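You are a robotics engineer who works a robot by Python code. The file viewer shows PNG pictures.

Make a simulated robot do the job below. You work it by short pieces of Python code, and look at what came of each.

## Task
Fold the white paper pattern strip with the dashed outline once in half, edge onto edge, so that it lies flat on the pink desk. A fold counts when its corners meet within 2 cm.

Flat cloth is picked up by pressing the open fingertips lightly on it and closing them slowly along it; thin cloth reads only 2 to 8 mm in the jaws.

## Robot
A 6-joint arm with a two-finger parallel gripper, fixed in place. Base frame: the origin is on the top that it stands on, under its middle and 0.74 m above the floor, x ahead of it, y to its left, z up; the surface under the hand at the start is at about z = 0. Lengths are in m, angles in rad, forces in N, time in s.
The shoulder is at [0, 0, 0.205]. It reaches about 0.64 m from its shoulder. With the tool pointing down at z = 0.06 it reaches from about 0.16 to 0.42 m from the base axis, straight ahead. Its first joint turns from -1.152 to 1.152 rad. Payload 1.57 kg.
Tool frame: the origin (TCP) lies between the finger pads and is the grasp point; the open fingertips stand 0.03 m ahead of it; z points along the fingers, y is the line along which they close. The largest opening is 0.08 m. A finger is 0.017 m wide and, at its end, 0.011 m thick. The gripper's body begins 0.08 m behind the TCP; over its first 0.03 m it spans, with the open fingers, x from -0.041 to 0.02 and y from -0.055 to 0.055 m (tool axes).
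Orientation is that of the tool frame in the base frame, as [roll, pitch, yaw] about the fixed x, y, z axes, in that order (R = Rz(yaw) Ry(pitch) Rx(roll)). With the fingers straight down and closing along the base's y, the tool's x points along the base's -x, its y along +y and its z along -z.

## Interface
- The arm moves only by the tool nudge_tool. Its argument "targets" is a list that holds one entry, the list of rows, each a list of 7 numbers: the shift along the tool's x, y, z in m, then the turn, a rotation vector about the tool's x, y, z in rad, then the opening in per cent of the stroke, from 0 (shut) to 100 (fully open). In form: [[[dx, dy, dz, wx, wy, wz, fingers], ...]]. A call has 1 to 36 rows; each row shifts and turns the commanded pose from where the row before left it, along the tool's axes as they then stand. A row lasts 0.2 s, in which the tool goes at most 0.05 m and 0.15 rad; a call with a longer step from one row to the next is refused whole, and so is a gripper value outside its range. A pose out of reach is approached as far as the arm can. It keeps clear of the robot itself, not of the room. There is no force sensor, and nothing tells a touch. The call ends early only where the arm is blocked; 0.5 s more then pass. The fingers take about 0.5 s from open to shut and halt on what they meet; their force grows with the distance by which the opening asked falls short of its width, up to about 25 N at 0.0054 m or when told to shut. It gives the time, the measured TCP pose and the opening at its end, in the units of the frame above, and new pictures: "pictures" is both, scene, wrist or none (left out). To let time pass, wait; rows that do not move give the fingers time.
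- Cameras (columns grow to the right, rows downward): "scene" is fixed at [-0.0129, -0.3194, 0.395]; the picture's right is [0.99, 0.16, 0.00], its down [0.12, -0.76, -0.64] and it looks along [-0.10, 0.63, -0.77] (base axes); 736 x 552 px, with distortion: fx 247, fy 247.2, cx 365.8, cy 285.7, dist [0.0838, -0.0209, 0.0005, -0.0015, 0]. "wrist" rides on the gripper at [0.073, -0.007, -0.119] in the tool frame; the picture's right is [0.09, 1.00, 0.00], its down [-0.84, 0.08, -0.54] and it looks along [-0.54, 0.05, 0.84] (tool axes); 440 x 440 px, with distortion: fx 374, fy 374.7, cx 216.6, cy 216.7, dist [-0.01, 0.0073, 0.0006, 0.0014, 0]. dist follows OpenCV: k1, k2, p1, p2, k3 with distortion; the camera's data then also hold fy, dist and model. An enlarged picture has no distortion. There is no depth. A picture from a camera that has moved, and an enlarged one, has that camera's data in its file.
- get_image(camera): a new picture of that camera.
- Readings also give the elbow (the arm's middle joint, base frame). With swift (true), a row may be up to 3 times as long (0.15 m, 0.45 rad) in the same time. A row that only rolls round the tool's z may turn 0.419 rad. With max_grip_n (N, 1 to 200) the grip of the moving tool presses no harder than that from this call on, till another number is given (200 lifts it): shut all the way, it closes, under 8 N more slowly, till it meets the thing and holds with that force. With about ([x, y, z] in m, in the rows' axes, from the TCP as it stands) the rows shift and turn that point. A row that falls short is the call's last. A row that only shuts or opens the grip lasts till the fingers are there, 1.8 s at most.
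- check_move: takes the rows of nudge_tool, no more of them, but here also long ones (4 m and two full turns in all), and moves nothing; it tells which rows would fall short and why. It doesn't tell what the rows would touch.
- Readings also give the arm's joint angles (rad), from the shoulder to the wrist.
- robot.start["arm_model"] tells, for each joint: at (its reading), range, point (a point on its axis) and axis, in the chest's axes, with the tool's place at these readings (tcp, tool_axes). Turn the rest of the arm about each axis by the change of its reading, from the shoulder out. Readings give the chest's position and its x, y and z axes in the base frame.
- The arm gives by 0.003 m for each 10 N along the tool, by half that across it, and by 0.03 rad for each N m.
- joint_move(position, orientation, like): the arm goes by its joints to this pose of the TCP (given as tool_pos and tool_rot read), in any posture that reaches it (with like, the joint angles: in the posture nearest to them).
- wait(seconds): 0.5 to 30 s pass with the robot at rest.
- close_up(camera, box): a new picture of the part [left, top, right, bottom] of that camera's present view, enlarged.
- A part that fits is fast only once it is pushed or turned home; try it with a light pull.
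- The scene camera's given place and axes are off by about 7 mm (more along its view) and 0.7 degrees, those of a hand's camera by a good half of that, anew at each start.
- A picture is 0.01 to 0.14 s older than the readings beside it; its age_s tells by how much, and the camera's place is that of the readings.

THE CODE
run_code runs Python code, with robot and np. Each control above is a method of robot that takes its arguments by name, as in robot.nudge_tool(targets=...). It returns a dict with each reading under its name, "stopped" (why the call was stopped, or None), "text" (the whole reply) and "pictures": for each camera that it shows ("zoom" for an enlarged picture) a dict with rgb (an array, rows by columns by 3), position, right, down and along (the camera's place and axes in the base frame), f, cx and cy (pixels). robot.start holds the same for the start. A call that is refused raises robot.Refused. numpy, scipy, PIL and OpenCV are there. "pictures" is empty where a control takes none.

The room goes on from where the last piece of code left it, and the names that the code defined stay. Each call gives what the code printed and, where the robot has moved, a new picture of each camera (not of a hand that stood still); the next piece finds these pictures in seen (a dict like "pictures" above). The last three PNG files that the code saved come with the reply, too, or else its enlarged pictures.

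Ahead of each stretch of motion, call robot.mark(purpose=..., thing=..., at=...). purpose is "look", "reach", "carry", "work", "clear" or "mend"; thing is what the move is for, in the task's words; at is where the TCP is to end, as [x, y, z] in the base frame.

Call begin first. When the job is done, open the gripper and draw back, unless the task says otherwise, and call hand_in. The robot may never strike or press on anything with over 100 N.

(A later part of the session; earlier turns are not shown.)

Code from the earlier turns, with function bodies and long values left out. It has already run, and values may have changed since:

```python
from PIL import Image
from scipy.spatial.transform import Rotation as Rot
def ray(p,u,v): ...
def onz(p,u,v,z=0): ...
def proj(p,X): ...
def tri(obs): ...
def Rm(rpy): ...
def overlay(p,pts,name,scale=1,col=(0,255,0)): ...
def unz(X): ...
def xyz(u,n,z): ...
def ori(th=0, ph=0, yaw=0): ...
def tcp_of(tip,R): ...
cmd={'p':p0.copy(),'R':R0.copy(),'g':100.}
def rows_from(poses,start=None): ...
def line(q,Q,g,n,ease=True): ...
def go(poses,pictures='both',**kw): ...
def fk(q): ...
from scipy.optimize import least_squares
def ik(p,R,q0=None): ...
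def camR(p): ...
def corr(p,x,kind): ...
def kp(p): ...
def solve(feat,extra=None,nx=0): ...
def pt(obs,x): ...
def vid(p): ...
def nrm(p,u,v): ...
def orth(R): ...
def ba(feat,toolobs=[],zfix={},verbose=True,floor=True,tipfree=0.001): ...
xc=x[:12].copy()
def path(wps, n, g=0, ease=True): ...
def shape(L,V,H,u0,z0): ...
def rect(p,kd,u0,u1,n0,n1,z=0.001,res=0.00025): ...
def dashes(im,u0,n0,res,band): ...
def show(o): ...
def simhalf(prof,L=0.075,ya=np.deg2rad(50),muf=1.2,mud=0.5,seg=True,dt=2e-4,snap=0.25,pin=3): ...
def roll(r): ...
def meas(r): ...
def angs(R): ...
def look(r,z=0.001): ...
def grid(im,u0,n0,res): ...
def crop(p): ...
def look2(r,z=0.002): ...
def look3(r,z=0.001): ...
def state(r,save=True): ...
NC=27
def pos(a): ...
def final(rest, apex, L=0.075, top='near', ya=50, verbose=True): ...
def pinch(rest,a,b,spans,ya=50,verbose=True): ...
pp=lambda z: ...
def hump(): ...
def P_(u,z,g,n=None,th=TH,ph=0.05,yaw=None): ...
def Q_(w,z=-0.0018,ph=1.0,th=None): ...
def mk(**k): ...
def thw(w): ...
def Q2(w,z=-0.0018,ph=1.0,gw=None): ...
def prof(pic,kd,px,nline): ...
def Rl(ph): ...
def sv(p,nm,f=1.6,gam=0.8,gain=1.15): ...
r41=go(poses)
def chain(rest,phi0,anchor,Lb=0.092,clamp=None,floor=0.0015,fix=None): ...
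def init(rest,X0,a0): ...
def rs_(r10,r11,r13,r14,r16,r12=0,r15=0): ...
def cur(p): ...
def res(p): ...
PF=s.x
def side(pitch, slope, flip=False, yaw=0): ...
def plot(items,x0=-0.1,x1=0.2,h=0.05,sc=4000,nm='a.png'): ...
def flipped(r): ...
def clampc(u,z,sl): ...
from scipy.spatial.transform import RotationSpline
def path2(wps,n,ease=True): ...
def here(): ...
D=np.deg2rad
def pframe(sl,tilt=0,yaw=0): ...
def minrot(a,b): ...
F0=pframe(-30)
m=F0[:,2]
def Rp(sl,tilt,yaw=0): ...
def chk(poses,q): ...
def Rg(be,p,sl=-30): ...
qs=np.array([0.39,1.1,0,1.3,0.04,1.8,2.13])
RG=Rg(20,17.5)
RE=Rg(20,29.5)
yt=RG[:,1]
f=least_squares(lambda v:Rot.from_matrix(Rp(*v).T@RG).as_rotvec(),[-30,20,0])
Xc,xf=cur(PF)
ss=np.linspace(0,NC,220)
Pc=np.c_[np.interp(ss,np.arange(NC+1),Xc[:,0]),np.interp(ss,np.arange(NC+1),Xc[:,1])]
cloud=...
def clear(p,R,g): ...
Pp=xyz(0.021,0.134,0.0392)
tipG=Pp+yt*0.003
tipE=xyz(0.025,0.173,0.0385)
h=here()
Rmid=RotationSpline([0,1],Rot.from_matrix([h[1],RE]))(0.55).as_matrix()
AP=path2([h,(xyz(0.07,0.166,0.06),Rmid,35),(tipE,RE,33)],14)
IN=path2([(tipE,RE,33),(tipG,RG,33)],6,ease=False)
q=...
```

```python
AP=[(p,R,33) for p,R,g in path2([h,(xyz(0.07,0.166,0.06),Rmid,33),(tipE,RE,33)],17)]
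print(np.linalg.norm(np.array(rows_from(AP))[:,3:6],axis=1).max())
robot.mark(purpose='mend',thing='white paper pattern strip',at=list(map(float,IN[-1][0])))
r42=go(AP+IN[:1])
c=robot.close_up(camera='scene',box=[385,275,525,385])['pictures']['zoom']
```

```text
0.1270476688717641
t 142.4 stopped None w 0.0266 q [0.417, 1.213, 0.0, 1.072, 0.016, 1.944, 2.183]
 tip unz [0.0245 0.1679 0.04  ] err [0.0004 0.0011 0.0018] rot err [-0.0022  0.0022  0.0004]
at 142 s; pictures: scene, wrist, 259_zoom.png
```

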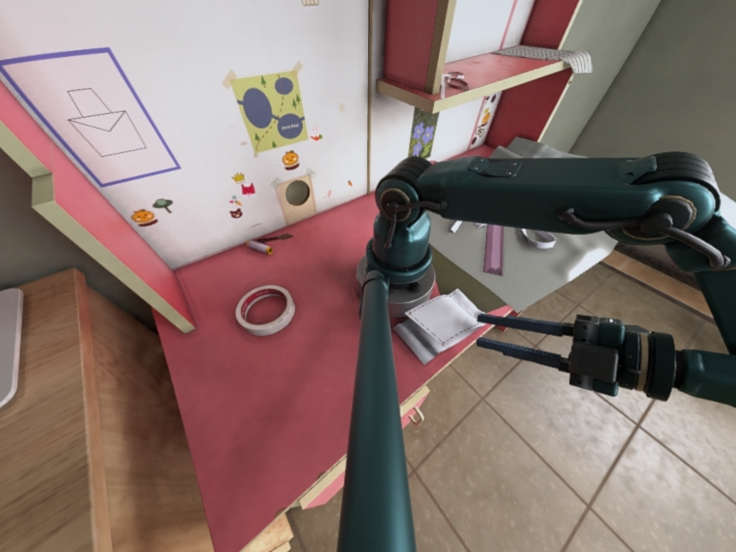

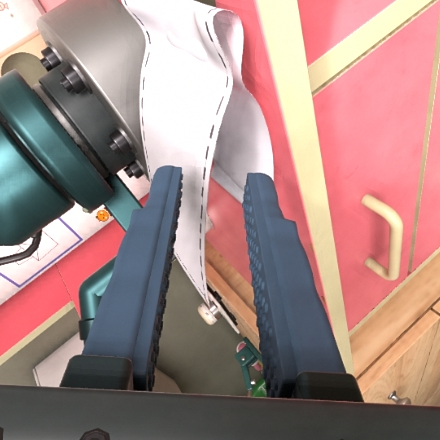

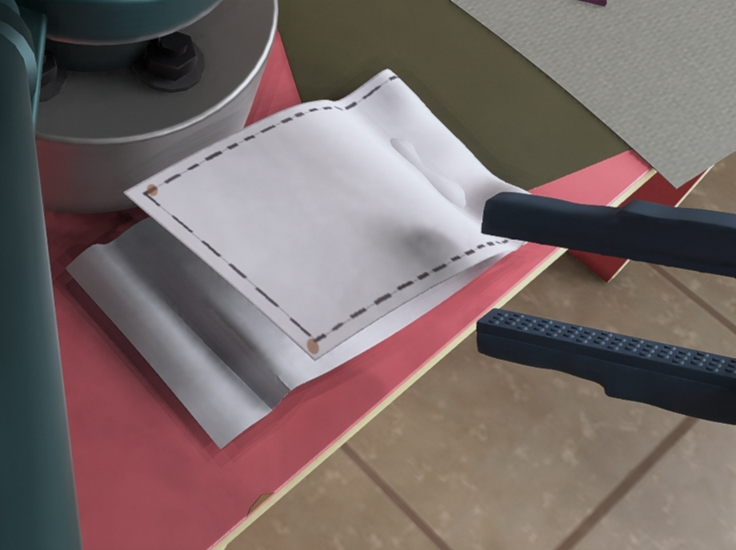

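```python
a=robot.close_up(camera='wrist',box=[165,0,285,120])['pictures']['zoom'];sv(a,'a.png',2,1.6,1.0)
b=robot.close_up(camera='wrist',box=[150,80,300,230])['pictures']['zoom'];sv(b,'b.png',2,1.6,1.0)
```

```text
at 142 s; pictures: a.png, b.png
```

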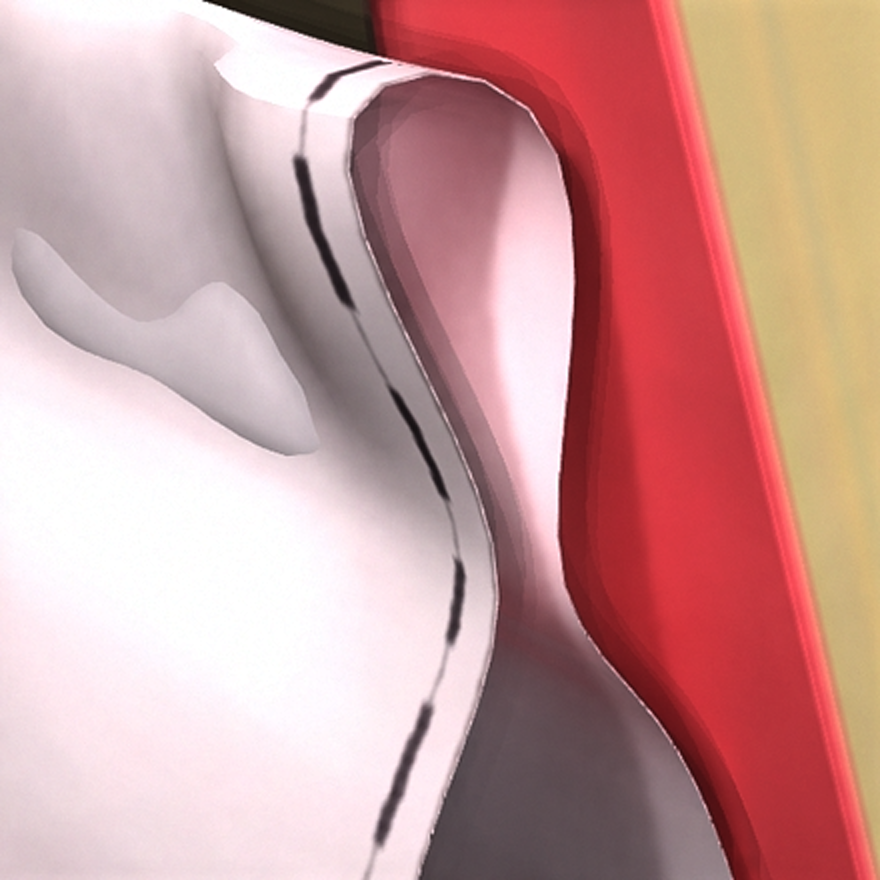

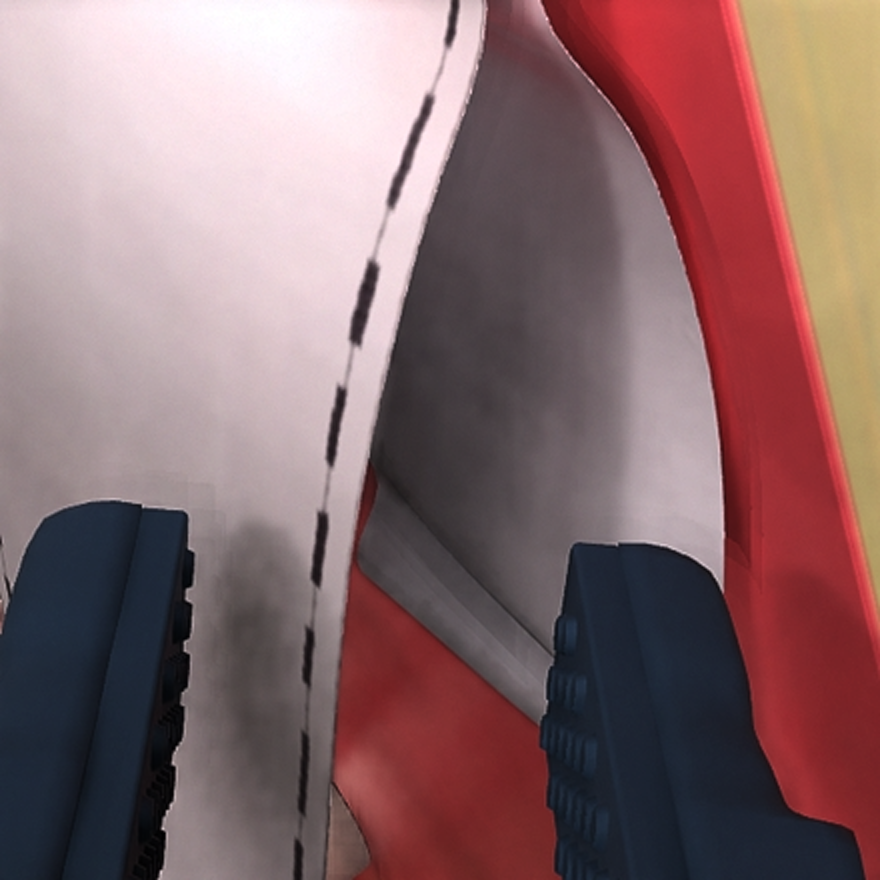

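```python
pG=IN[-1][0]
CL=[(pG-yt*0.002,RG,20),(pG-yt*0.005,RG,6),(pG-yt*0.007,RG,0),(pG-yt*0.008,RG,0)]
tipC=CL[-1][0]+0.03*RG[:,2]
UPW=[(tipC,RG,0),(xyz(0.037,0.126,0.072),Rp(-3,23,7),0),(xyz(0.054,0.118,0.102),Rp(25,23,2),0),(xyz(0.064,0.116,0.123),Rp(52,22,0),0)]
LF=path2(UPW,18)
q=np.array(r42['joint angles'])
for p,R,g in CL+LF:
    q=ik(p,R,q);print(unz(p+0.03*R[:,2]).round(3),'q',q.round(2))
print(np.linalg.norm(np.array(rows_from(IN[1:]+CL+LF))[:,3:6],axis=1).max())
ck=robot.check_move(targets=[rows_from(IN[1:]+CL+LF)])['text'];print(ck)
if ck.startswith('every'):
    robot.mark(purpose='mend',thing='white paper pattern strip',at=list(map(float,LF[-1][0])))
    r43=go(IN[1:]+CL+LF[:4])
    c=robot.close_up(camera='scene',box=[385,265,535,385])['pictures']['zoom']
```

```text
[0.021 0.134 0.038] q [ 0.39  1.28 -0.    1.16  0.04  1.96  2.14]
[0.022 0.133 0.041] q [ 0.39  1.27 -0.    1.17  0.04  1.96  2.15]
[0.023 0.132 0.042] q [ 0.39  1.26 -0.    1.18  0.05  1.96  2.15]
[0.023 0.132 0.043] q [ 0.38  1.26 -0.    1.19  0.05  1.96  2.15]
[0.024 0.131 0.046] q [0.38 1.24 0.   1.21 0.05 1.95 2.11]
[0.026 0.131 0.05 ] q [0.38 1.21 0.   1.23 0.06 1.95 2.06]
[0.028 0.13  0.054] q [0.38 1.18 0.   1.25 0.07 1.94 2.01]
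[0.03  0.129 0.059] q [ 0.38  1.15 -0.    1.27  0.08  1.93  1.95]
[0.033 0.128 0.064] q [ 0.38  1.12 -0.    1.3   0.09  1.93  1.88]
[0.036 0.127 0.069] q [ 0.38  1.08 -0.    1.32  0.11  1.93  1.8 ]
[0.039 0.125 0.075] q [ 0.39  1.05 -0.    1.34  0.12  1.92  1.73]
[0.042 0.124 0.081] q [ 0.39  1.01 -0.    1.36  0.14  1.92  1.66]
[0.045 0.122 0.087] q [ 0.39  0.98 -0.    1.38  0.15  1.92  1.58]
[0.049 0.12  0.093] q [ 0.39  0.94 -0.    1.4   0.17  1.92  1.5 ]
[0.052 0.119 0.098] q [ 0.39  0.91 -0.    1.41  0.19  1.92  1.42]
[0.055 0.118 0.103] q [ 0.39  0.88 -0.    1.43  0.2   1.93  1.34]
[0.057 0.117 0.108] q [ 0.39  0.86 -0.    1.43  0.21  1.93  1.26]
[0.059 0.117 0.112] q [ 0.4   0.84 -0.    1.44  0.22  1.94  1.18]
[0.061 0.116 0.115] q [ 0.4   0.82 -0.    1.44  0.23  1.94  1.1 ]
[0.062 0.116 0.118] q [ 0.4   0.81 -0.    1.44  0.24  1.95  1.04]
[0.063 0.116 0.121] q [ 0.41  0.8  -0.    1.44  0.25  1.95  0.98]
[0.064 0.116 0.123] q [ 0.41  0.79 -0.    1.44  0.25  1.96  0.94]
0.09094481572425628
every row is in reach
t 145.5 stopped None w 0.0017 q [0.386, 1.147, 0.0, 1.279, 0.08, 1.93, 1.946]
 tip unz [0.0297 0.1289 0.0596] err [-0.0006 -0.0001  0.001 ] rot err [-0.0004  0.0032  0.0015]
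at 146 s; pictures: scene, wrist, 265_zoom.png
```

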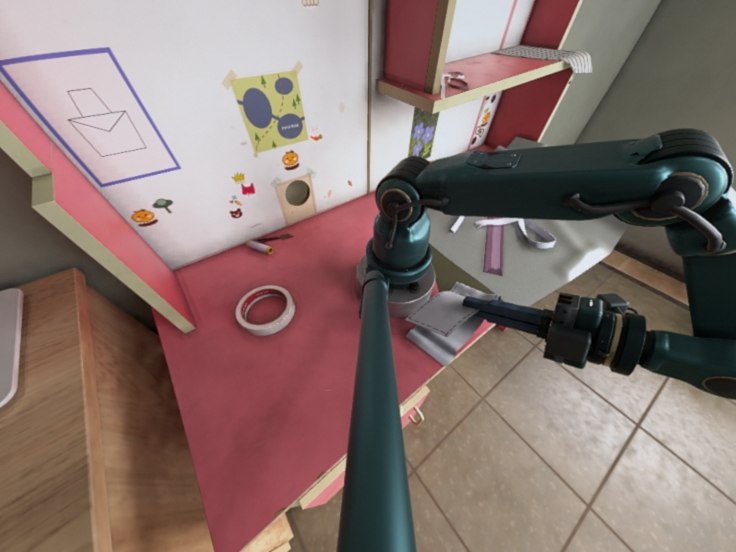

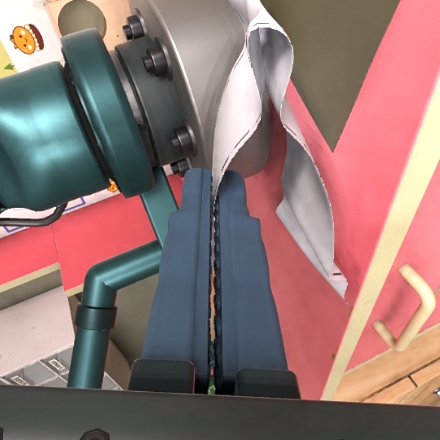

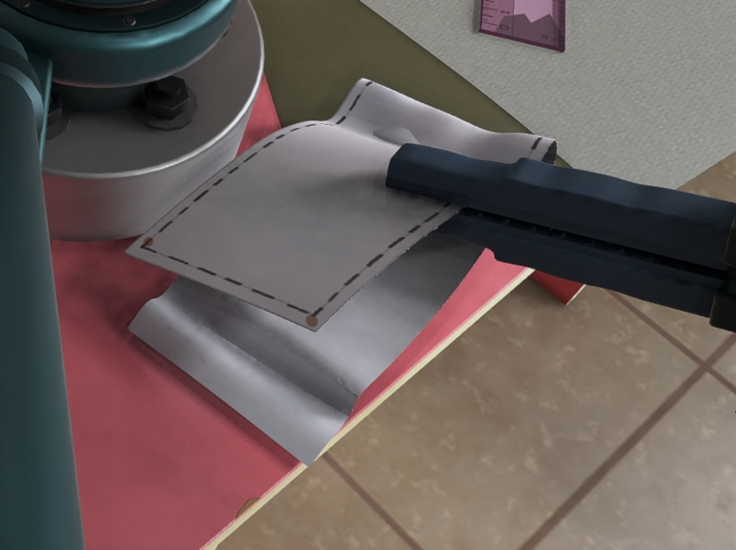

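```python
r44=go(LF[4:])
c=robot.close_up(camera='scene',box=[395,225,575,360])['pictures']['zoom']
```

```text
t 148.9 stopped None w 0.0017 q [0.412, 0.787, 0.0, 1.445, 0.253, 1.957, 0.935]
 tip unz [0.0624 0.1154 0.1241] err [-0.0016 -0.0005  0.0011] rot err [-0.0002  0.0014  0.0022]
at 149 s; pictures: scene, wrist, 268_zoom.png
```

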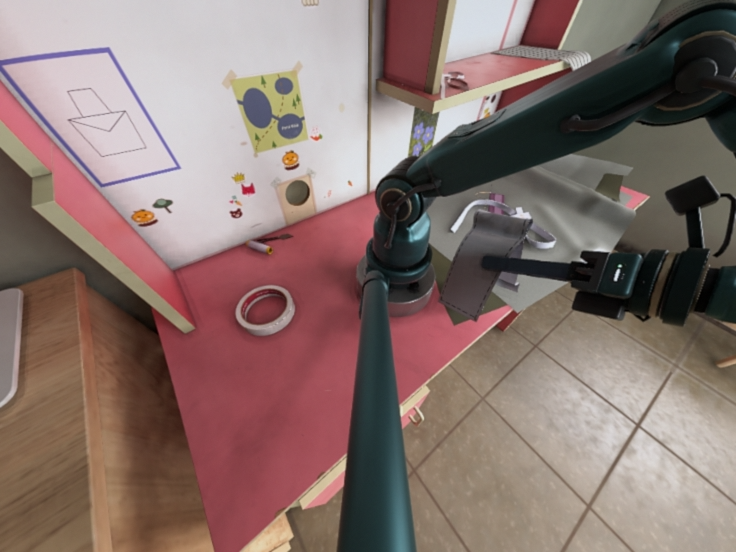

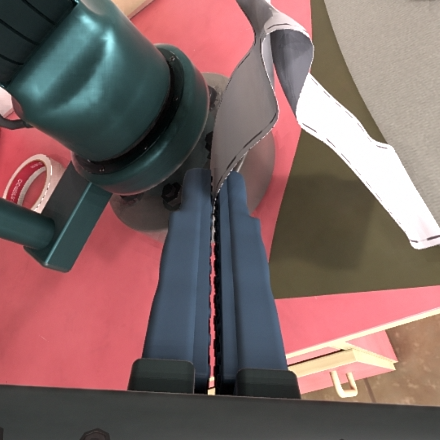

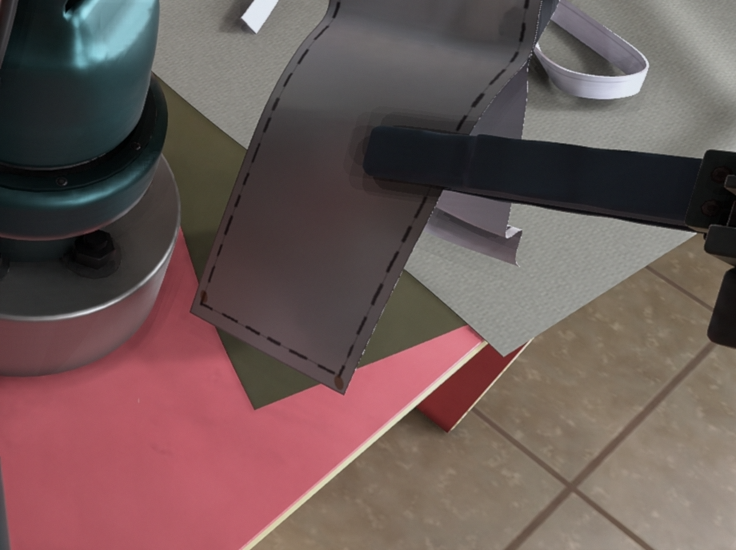

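```python
a=robot.close_up(camera='wrist',box=[180,0,440,260])['pictures']['zoom'];sv(a,'a.png',2.5,1.3,1.0)
c=robot.close_up(camera='scene',box=[420,200,560,335])['pictures']['zoom'];sv(c,'b.png',2,0.8,1.3)
Z44=(a,c)
```

```text
at 151 s; pictures: a.png, b.png
```

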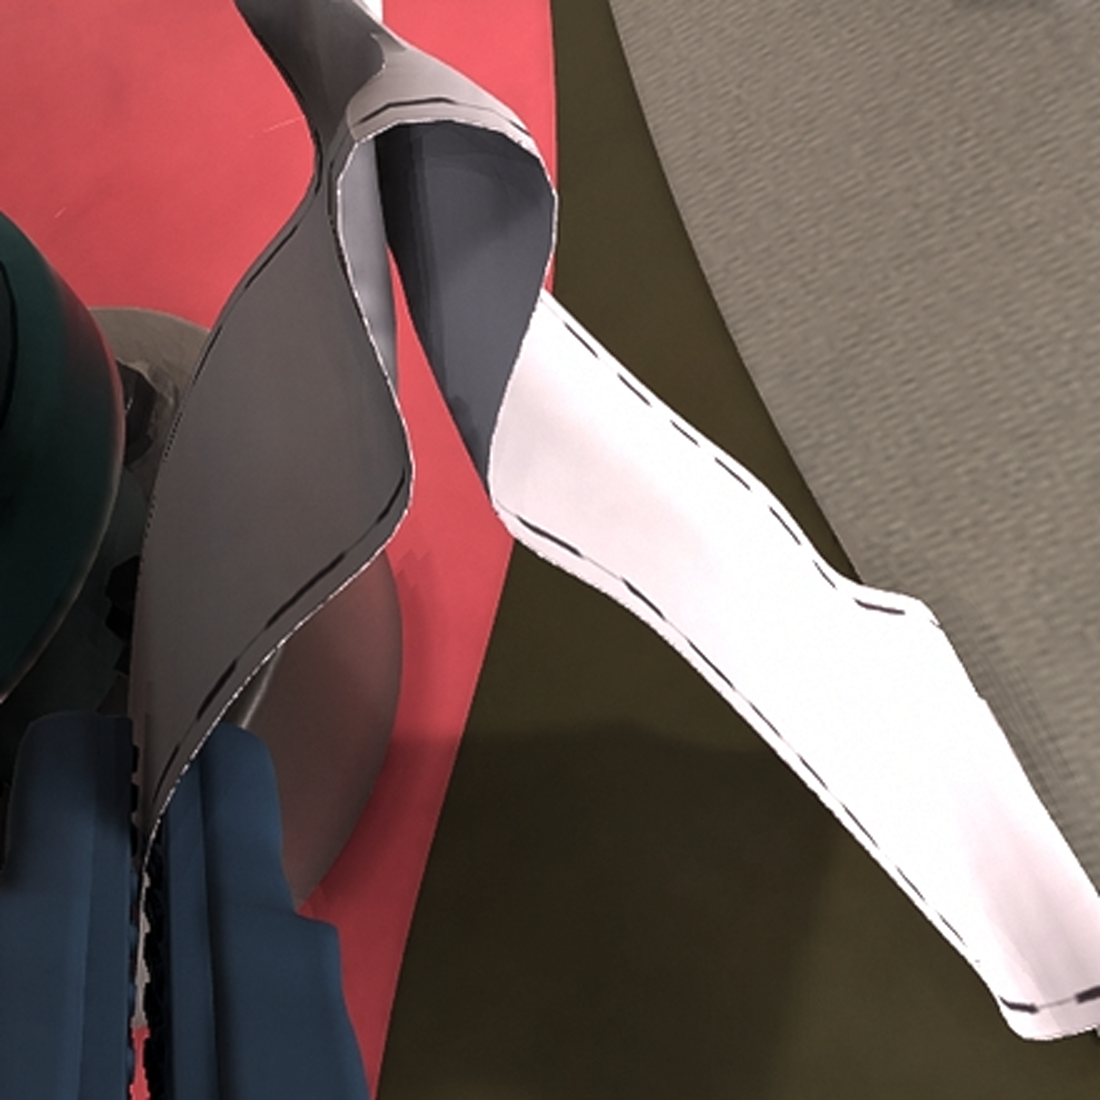

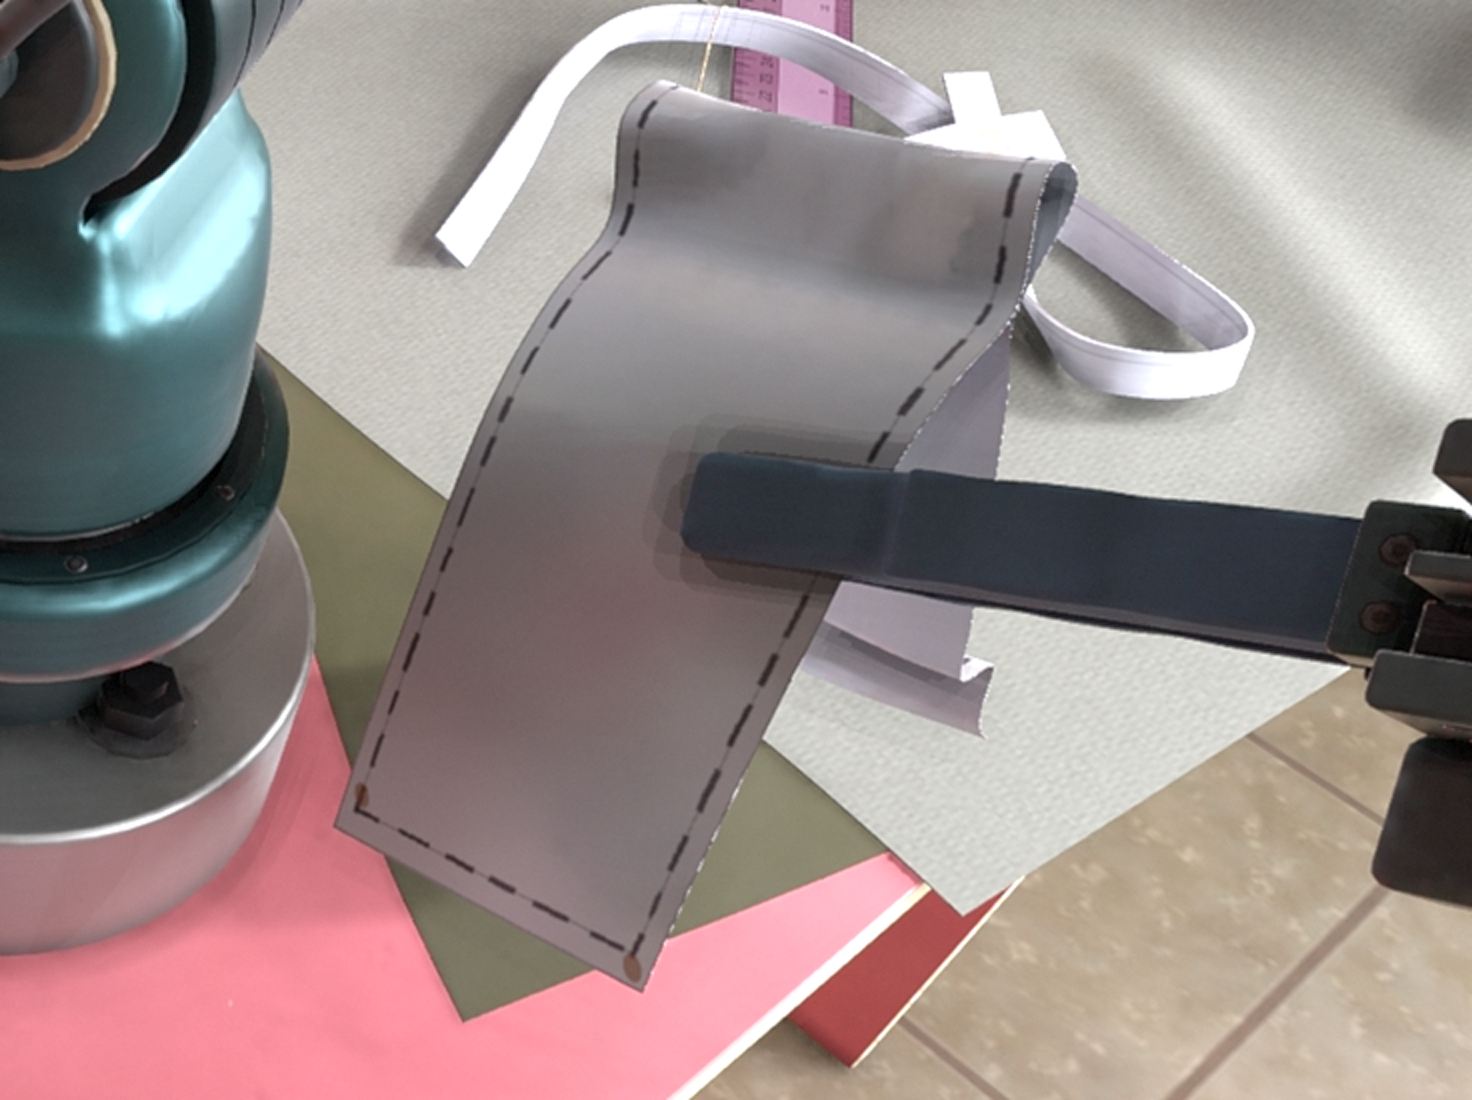

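```python
a,c=Z44;aw=corr(a,xc,'w');cs=corr(c,xc,'s')
for nm,pw,ps in (('r24 +n',(1030,1038),(962,680)),('top +n',(440,120),(1062,163)),('r11 +n',(408,510),(1003,328)),('edge at pad',(150,845),(897,470))):
    X,e=tri([(aw,pw[0]/2.5,pw[1]/2.5),(cs,ps[0]/2,ps[1]/2)]);print(nm,unz(X).round(4),np.round(e,4))
for nm,ps,zs in (('far end +n',(984,737),(0.02,0.03,0.04,0.05)),('near end +n',(644,992),(0.05,0.06,0.07,0.08)),('near end -n',(335,825),(0.02,0.03,0.04,0.05)),('top -n',(660,82),(0.14,0.15,0.16,0.17))):
    o,d=ray(cs,ps[0]/2,ps[1]/2)
    print(nm,[unz(o+d*(z-o[2])/d[2]).round(4) for z in zs])
for nm,pw,zs in (('r24 -n',(840,575),(0.01,0.02,0.03,0.04)),('r25 -n',(915,598),(0.01,0.02,0.03,0.04))):
    o,d=ray(aw,pw[0]/2.5,pw[1]/2.5)
    print(nm,[unz(o+d*(z-o[2])/d[2]).round(4) for z in zs])
```

```text
r24 +n [0.1313 0.155  0.062 ] [0.0012 0.0012]
top +n [0.1185 0.1221 0.1791] [0.0006 0.0006]
r11 +n [0.1045 0.131  0.157 ] [0.0018 0.0018]
edge at pad [0.0724 0.1375 0.1446] [0.0007 0.0007]
far end +n [array([0.1665, 0.161 , 0.02  ]), array([0.1556, 0.1626, 0.03  ]), array([0.1447, 0.1642, 0.04  ]), array([0.1339, 0.1657, 0.05  ])]
near end +n [array([0.0238, 0.1619, 0.05  ]), array([0.0162, 0.1636, 0.06  ]), array([0.0085, 0.1653, 0.07  ]), array([0.0008, 0.1669, 0.08  ])]
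near end -n [array([0.0267, 0.088 , 0.02  ]), array([0.0195, 0.0915, 0.03  ]), array([0.0124, 0.095 , 0.04  ]), array([0.0053, 0.0986, 0.05  ])]
top -n [array([0.1401, 0.0384, 0.14  ]), array([0.1252, 0.0455, 0.15  ]), array([0.1102, 0.0527, 0.16  ]), array([0.0952, 0.0598, 0.17  ])]
r24 -n [array([0.1423, 0.0563, 0.01  ]), array([0.1413, 0.0627, 0.02  ]), array([0.1403, 0.0691, 0.03  ]), array([0.1394, 0.0755, 0.04  ])]
r25 -n [array([0.15  , 0.0663, 0.01  ]), array([0.1487, 0.0723, 0.02  ]), array([0.1474, 0.0783, 0.03  ]), array([0.1461, 0.0843, 0.04  ])]
at 151 s; pictures: none, as the robot has not moved
```

```python
q=np.array(r44['joint angles'])
for (u,n,z,sl) in ((0.105,0.118,0.12,58),(0.118,0.12,0.105,60),(0.095,0.123,0.087,58),(0.083,0.124,0.076,55),(0.075,0.122,0.06,45),(0.07,0.12,0.04,30),(0.10,0.16,0.078,55)):
    out=[]
    for yaw in (0,5,10):
        for tl in np.arange(40,0,-0.5):
            R=Rp(sl,tl,yaw);qq=ik(tcp_of(xyz(u,n,z),R),R,q)
            if qq[5]>1.985: break
        R=Rp(sl,tl+0.5,yaw);out.append((yaw,float(tl+0.5),round(float(np.rad2deg(np.arcsin(-R[2,2]))),1)))
    print((u,n,z,sl),out)
```

```text
(0.105, 0.118, 0.12, 58) [(0, 22.5, 29.5), (5, 24.5, 31.5), (10, 25.5, 32.5)]
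(0.118, 0.12, 0.105, 60) [(0, 21.0, 28.2), (5, 23.0, 30.2), (10, 24.5, 31.7)]
(0.095, 0.123, 0.087, 58) [(0, 17.5, 24.5), (5, 18.5, 25.5), (10, 20.0, 27.0)]
(0.083, 0.124, 0.076, 55) [(0, 15.5, 22.3), (5, 16.5, 23.3), (10, 17.5, 24.3)]
(0.075, 0.122, 0.06, 45) [(0, 14.0, 19.8), (5, 14.5, 20.3), (10, 15.5, 21.3)]
(0.07, 0.12, 0.04, 30) [(0, 13.5, 17.6), (5, 14.0, 18.1), (10, 14.5, 18.6)]
(0.1, 0.16, 0.078, 55) [(0, 27.0, 33.8), (5, 28.0, 34.7), (10, 29.0, 35.7)]
at 151 s; pictures: none, as the robot has not moved
```

```python
SW=[here(),(xyz(0.10,0.113,0.12),Rp(58,22,0),0),(xyz(0.115,0.113,0.103),Rp(60,20,0),0),(xyz(0.096,0.117,0.086),Rp(58,16.5,0),0),(xyz(0.086,0.119,0.077),Rp(56,15,0),0)]
SD=path2(SW,12)
q=np.array(r44['joint angles'])
for p,R,g in SD:
    q=ik(p,R,q);print(unz(p+0.03*R[:,2]).round(3),'q',q.round(2))
ck=robot.check_move(targets=[rows_from(SD)])['text'];print(ck)
if ck.startswith('every'):
    robot.mark(purpose='mend',thing='white paper pattern strip',at=list(map(float,SD[-1][0])))
    r45=go(SD)
    c=robot.close_up(camera='scene',box=[420,215,570,350])['pictures']['zoom']
```

```text
[0.07  0.115 0.123] q [0.39 0.79 0.   1.43 0.27 1.96 0.94]
[0.077 0.115 0.123] q [0.38 0.79 0.   1.42 0.29 1.96 0.93]
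[0.085 0.114 0.122] q [0.35 0.8  0.   1.41 0.31 1.96 0.93]
[0.094 0.113 0.121] q [0.33 0.81 0.   1.39 0.33 1.96 0.93]
[0.102 0.113 0.119] q [0.32 0.82 0.   1.36 0.36 1.97 0.92]
[0.111 0.113 0.111] q [0.3  0.87 0.   1.33 0.38 1.96 0.92]
[0.115 0.113 0.102] q [0.29 0.92 0.   1.3  0.39 1.96 0.9 ]
[0.11  0.114 0.096] q [0.31 0.96 0.   1.29 0.38 1.96 0.89]
[0.101 0.116 0.09 ] q [0.33 0.99 0.   1.28 0.36 1.96 0.87]
[0.094 0.117 0.084] q [0.35 1.03 0.   1.27 0.34 1.97 0.87]
[0.09  0.118 0.08 ] q [0.37 1.05 0.   1.26 0.33 1.97 0.87]
[0.086 0.119 0.077] q [0.37 1.07 0.   1.25 0.32 1.97 0.87]
every row is in reach
t 153.4 stopped None w 0.0017 q [0.375, 1.063, 0.0, 1.267, 0.316, 1.962, 0.864]
 tip unz [0.0859 0.1184 0.0786] err [ 0.     -0.0006  0.0016] rot err [ 0.0014 -0.0026 -0.0045]
at 153 s; pictures: scene, wrist, 274_zoom.png
```

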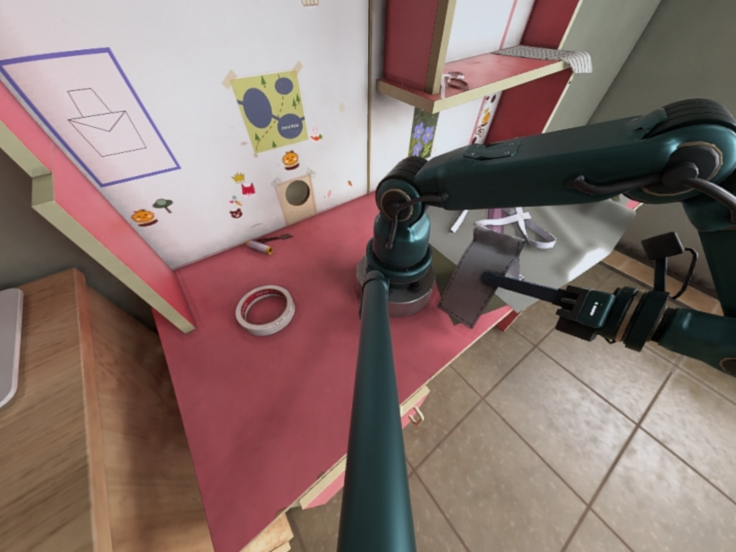

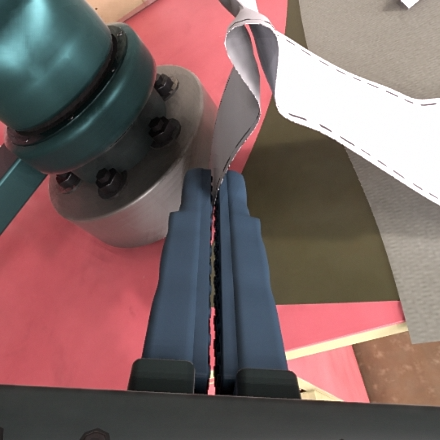

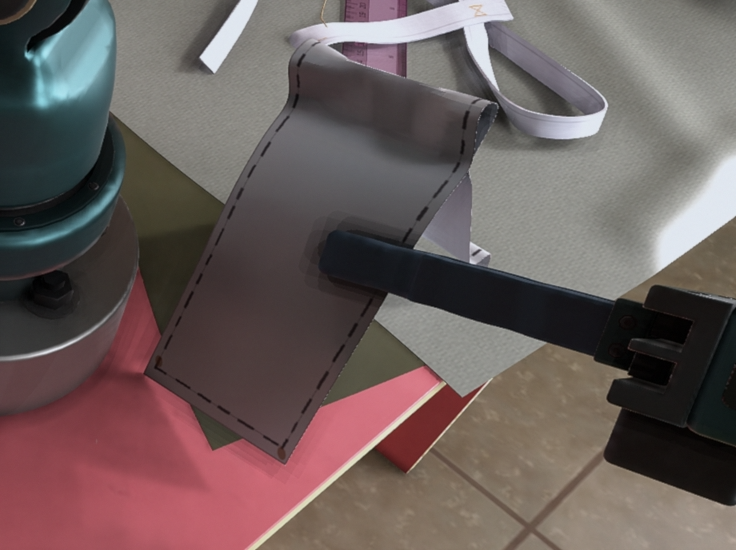

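```python
robot.mark(purpose='clear',thing='white paper pattern strip',at=list(map(float,cmd['p'])))
r46=go([(cmd['p'].copy(),cmd['R'].copy(),15),(cmd['p'].copy(),cmd['R'].copy(),30)])
c=robot.close_up(camera='scene',box=[420,215,570,350])['pictures']['zoom']
```

```text
t 154.3 stopped None w 0.0238 q [0.375, 1.065, 0.0, 1.265, 0.314, 1.963, 0.864]
 tip unz [0.0857 0.1186 0.0786] err [-0.0001 -0.0005  0.0016] rot err [ 0.0029 -0.0043 -0.0044]
at 154 s; pictures: scene, wrist, 277_zoom.png
```

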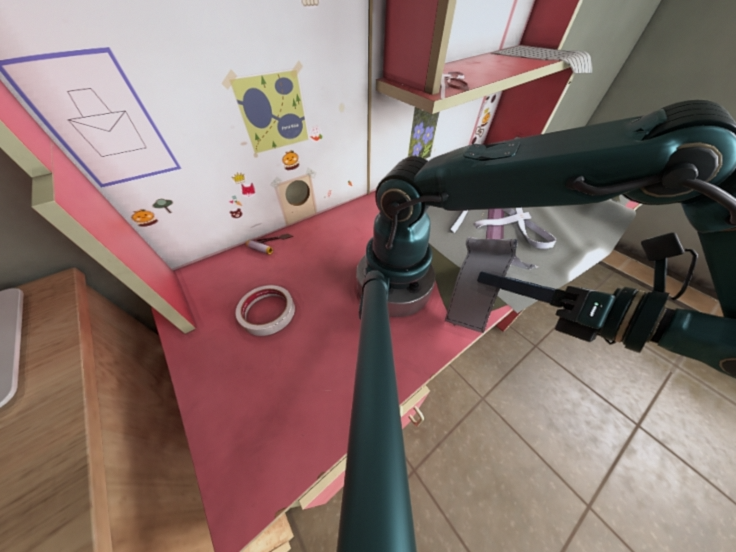

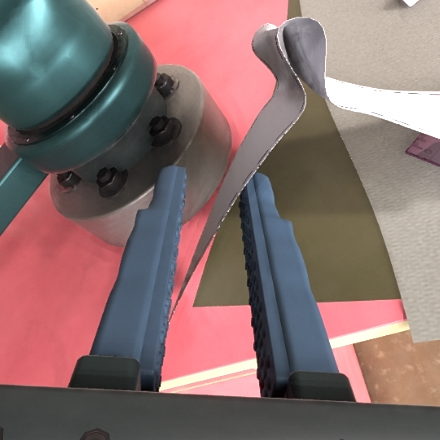

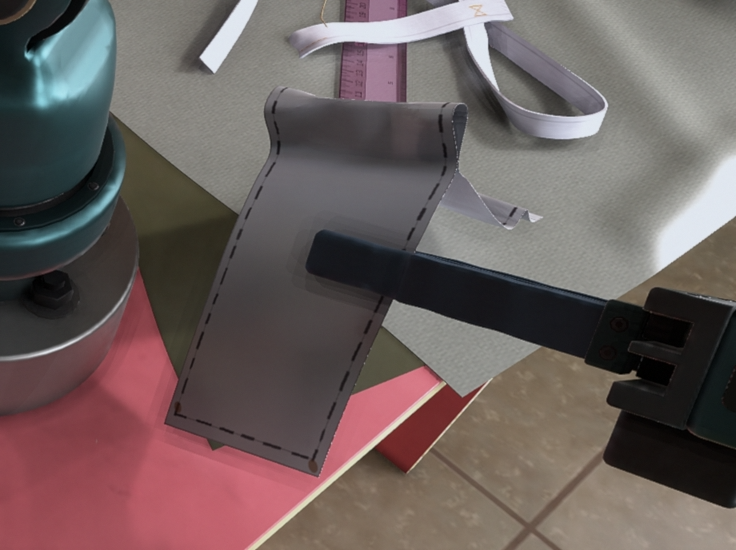

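```python
a=robot.close_up(camera='wrist',box=[130,0,440,330])['pictures']['zoom'];sv(a,'a.png',2.5,1.1,1.0)
c=robot.close_up(camera='scene',box=[430,225,560,340])['pictures']['zoom'];sv(c,'b.png',2,0.8,1.3)
Z46=(a,c)
```

```text
at 156 s; pictures: a.png, b.png
```

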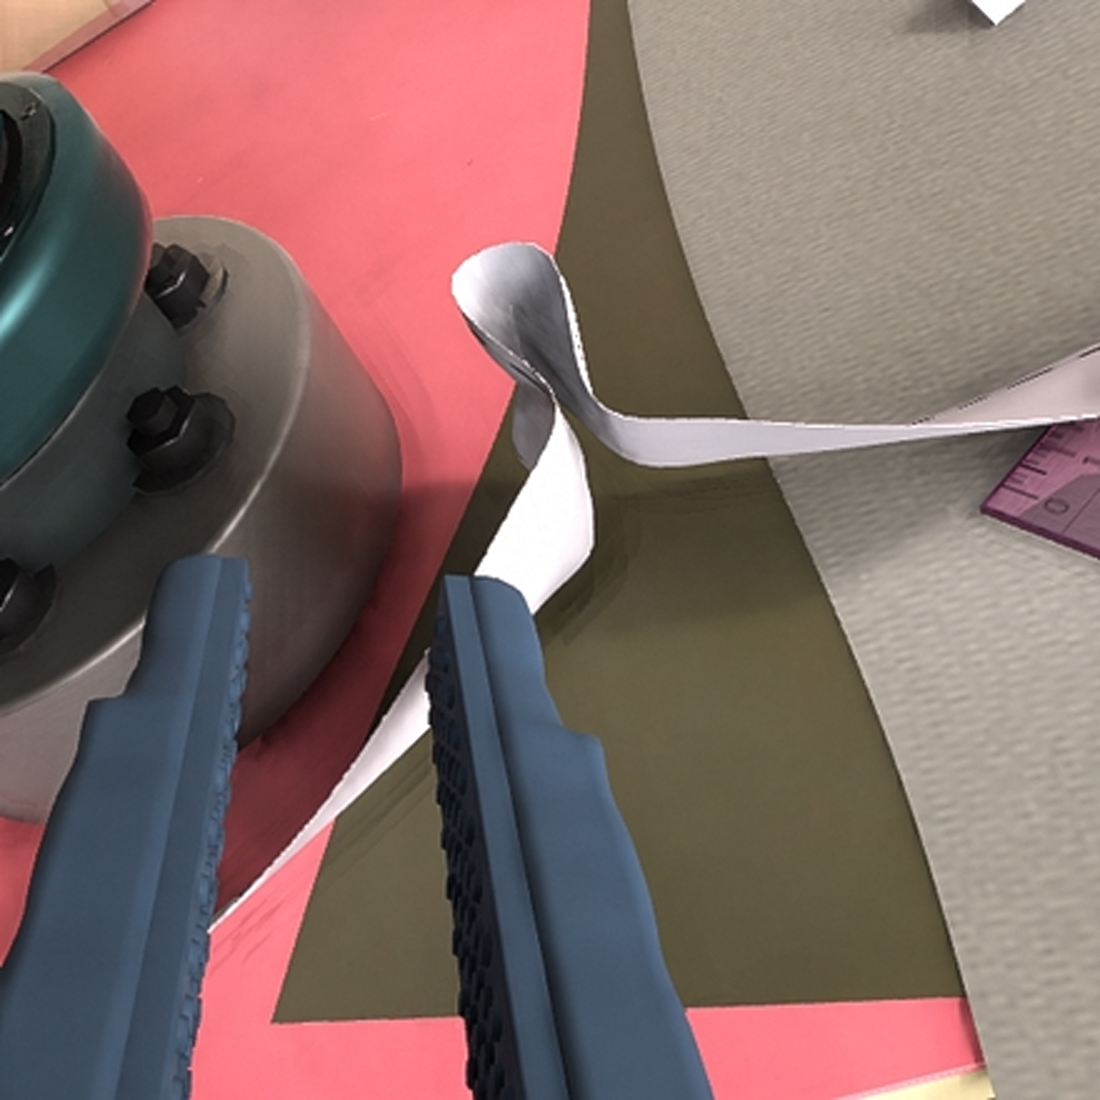

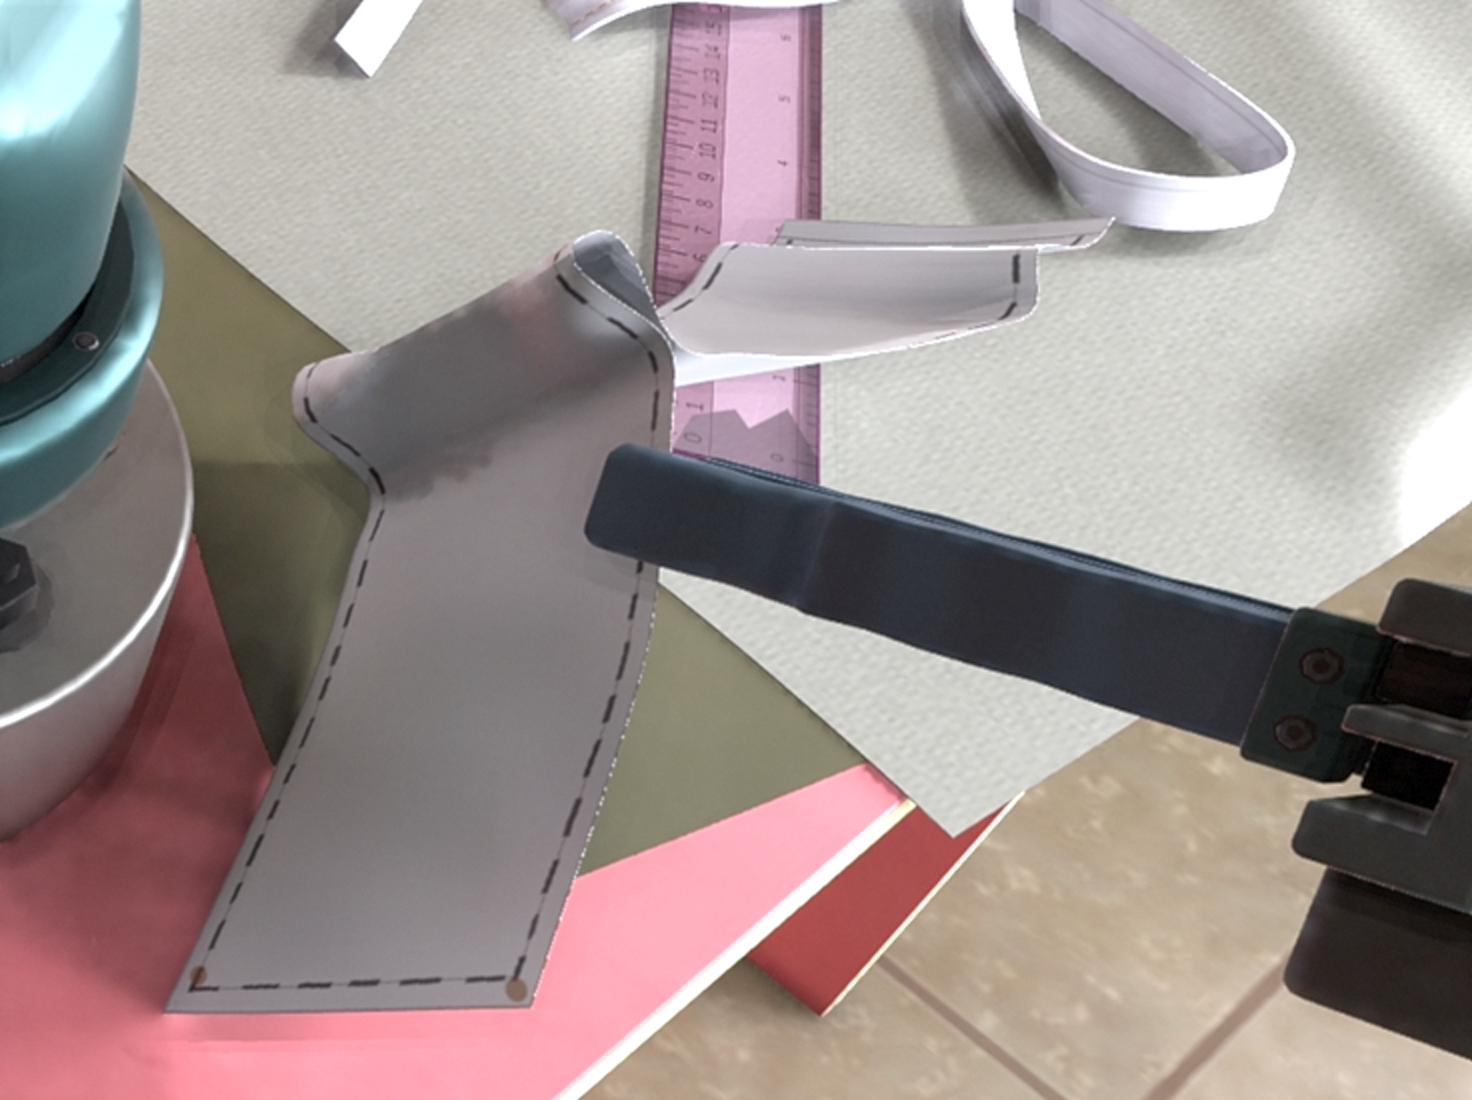

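```python
OW=path2([here(),(xyz(0.091,0.14,0.066),Rp(52,20,0),30),(xyz(0.097,0.168,0.055),Rp(48,26,0),30)],6)
robot.mark(purpose='clear',thing='white paper pattern strip',at=list(map(float,OW[-1][0])))
r47=go(OW)
robot.wait(seconds=1.0)
a=robot.get_image(camera='wrist')['pictures']['wrist']
c=robot.close_up(camera='scene',box=[400,230,570,370])['pictures']['zoom']
```

```text
t 157.2 stopped None w 0.0238 q [0.368, 1.161, 0.0, 0.946, 0.276, 2.009, 1.068]
 tip unz [0.0966 0.1693 0.0562] err [-0.0004  0.0013  0.0013] rot err [-0.0001 -0.0027 -0.0003]
at 158 s; pictures: scene, wrist, 284_zoom.png
```

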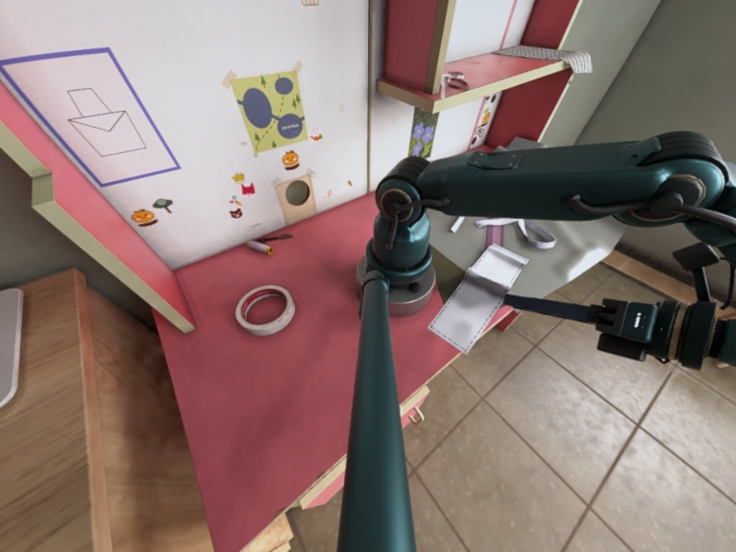

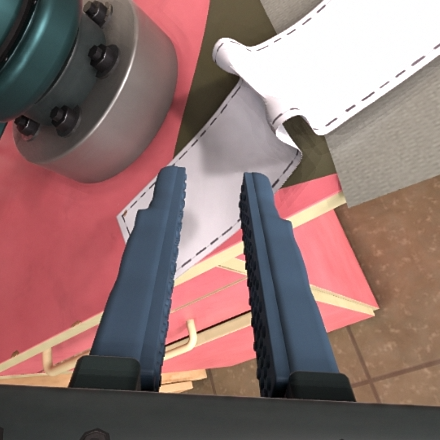

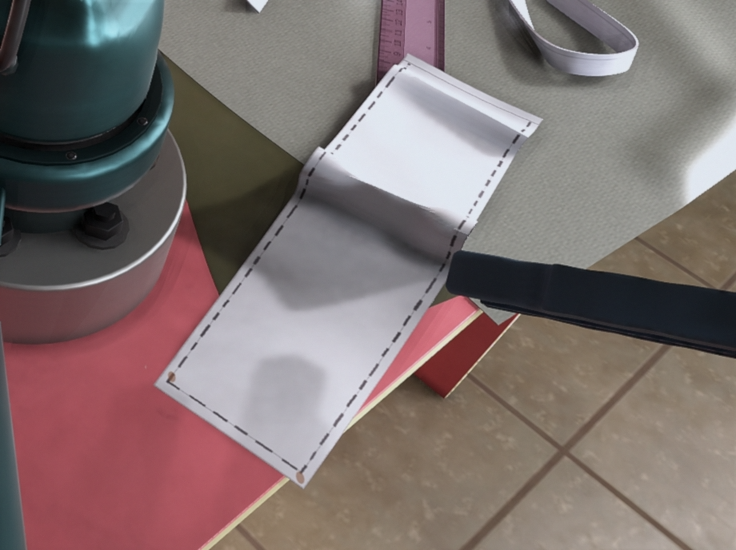

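```python
a=robot.close_up(camera='wrist',box=[190,15,350,175])['pictures']['zoom'];sv(a,'a.png',2.5,1.8,1.0)
c=robot.close_up(camera='scene',box=[455,252,525,304])['pictures']['zoom'];sv(c,'b.png',2,1.0,1.0)
Z47=(a,c)
Sz=robot.close_up(camera='scene',box=[400,215,590,385])['pictures']['zoom']
A=rect(Sz,'s',-0.06,0.30,0.03,0.21,z=0.002,res=0.0003);Image.fromarray(A).save('c.png')
```

```text
at 158 s; pictures: a.png, b.png, c.png
```

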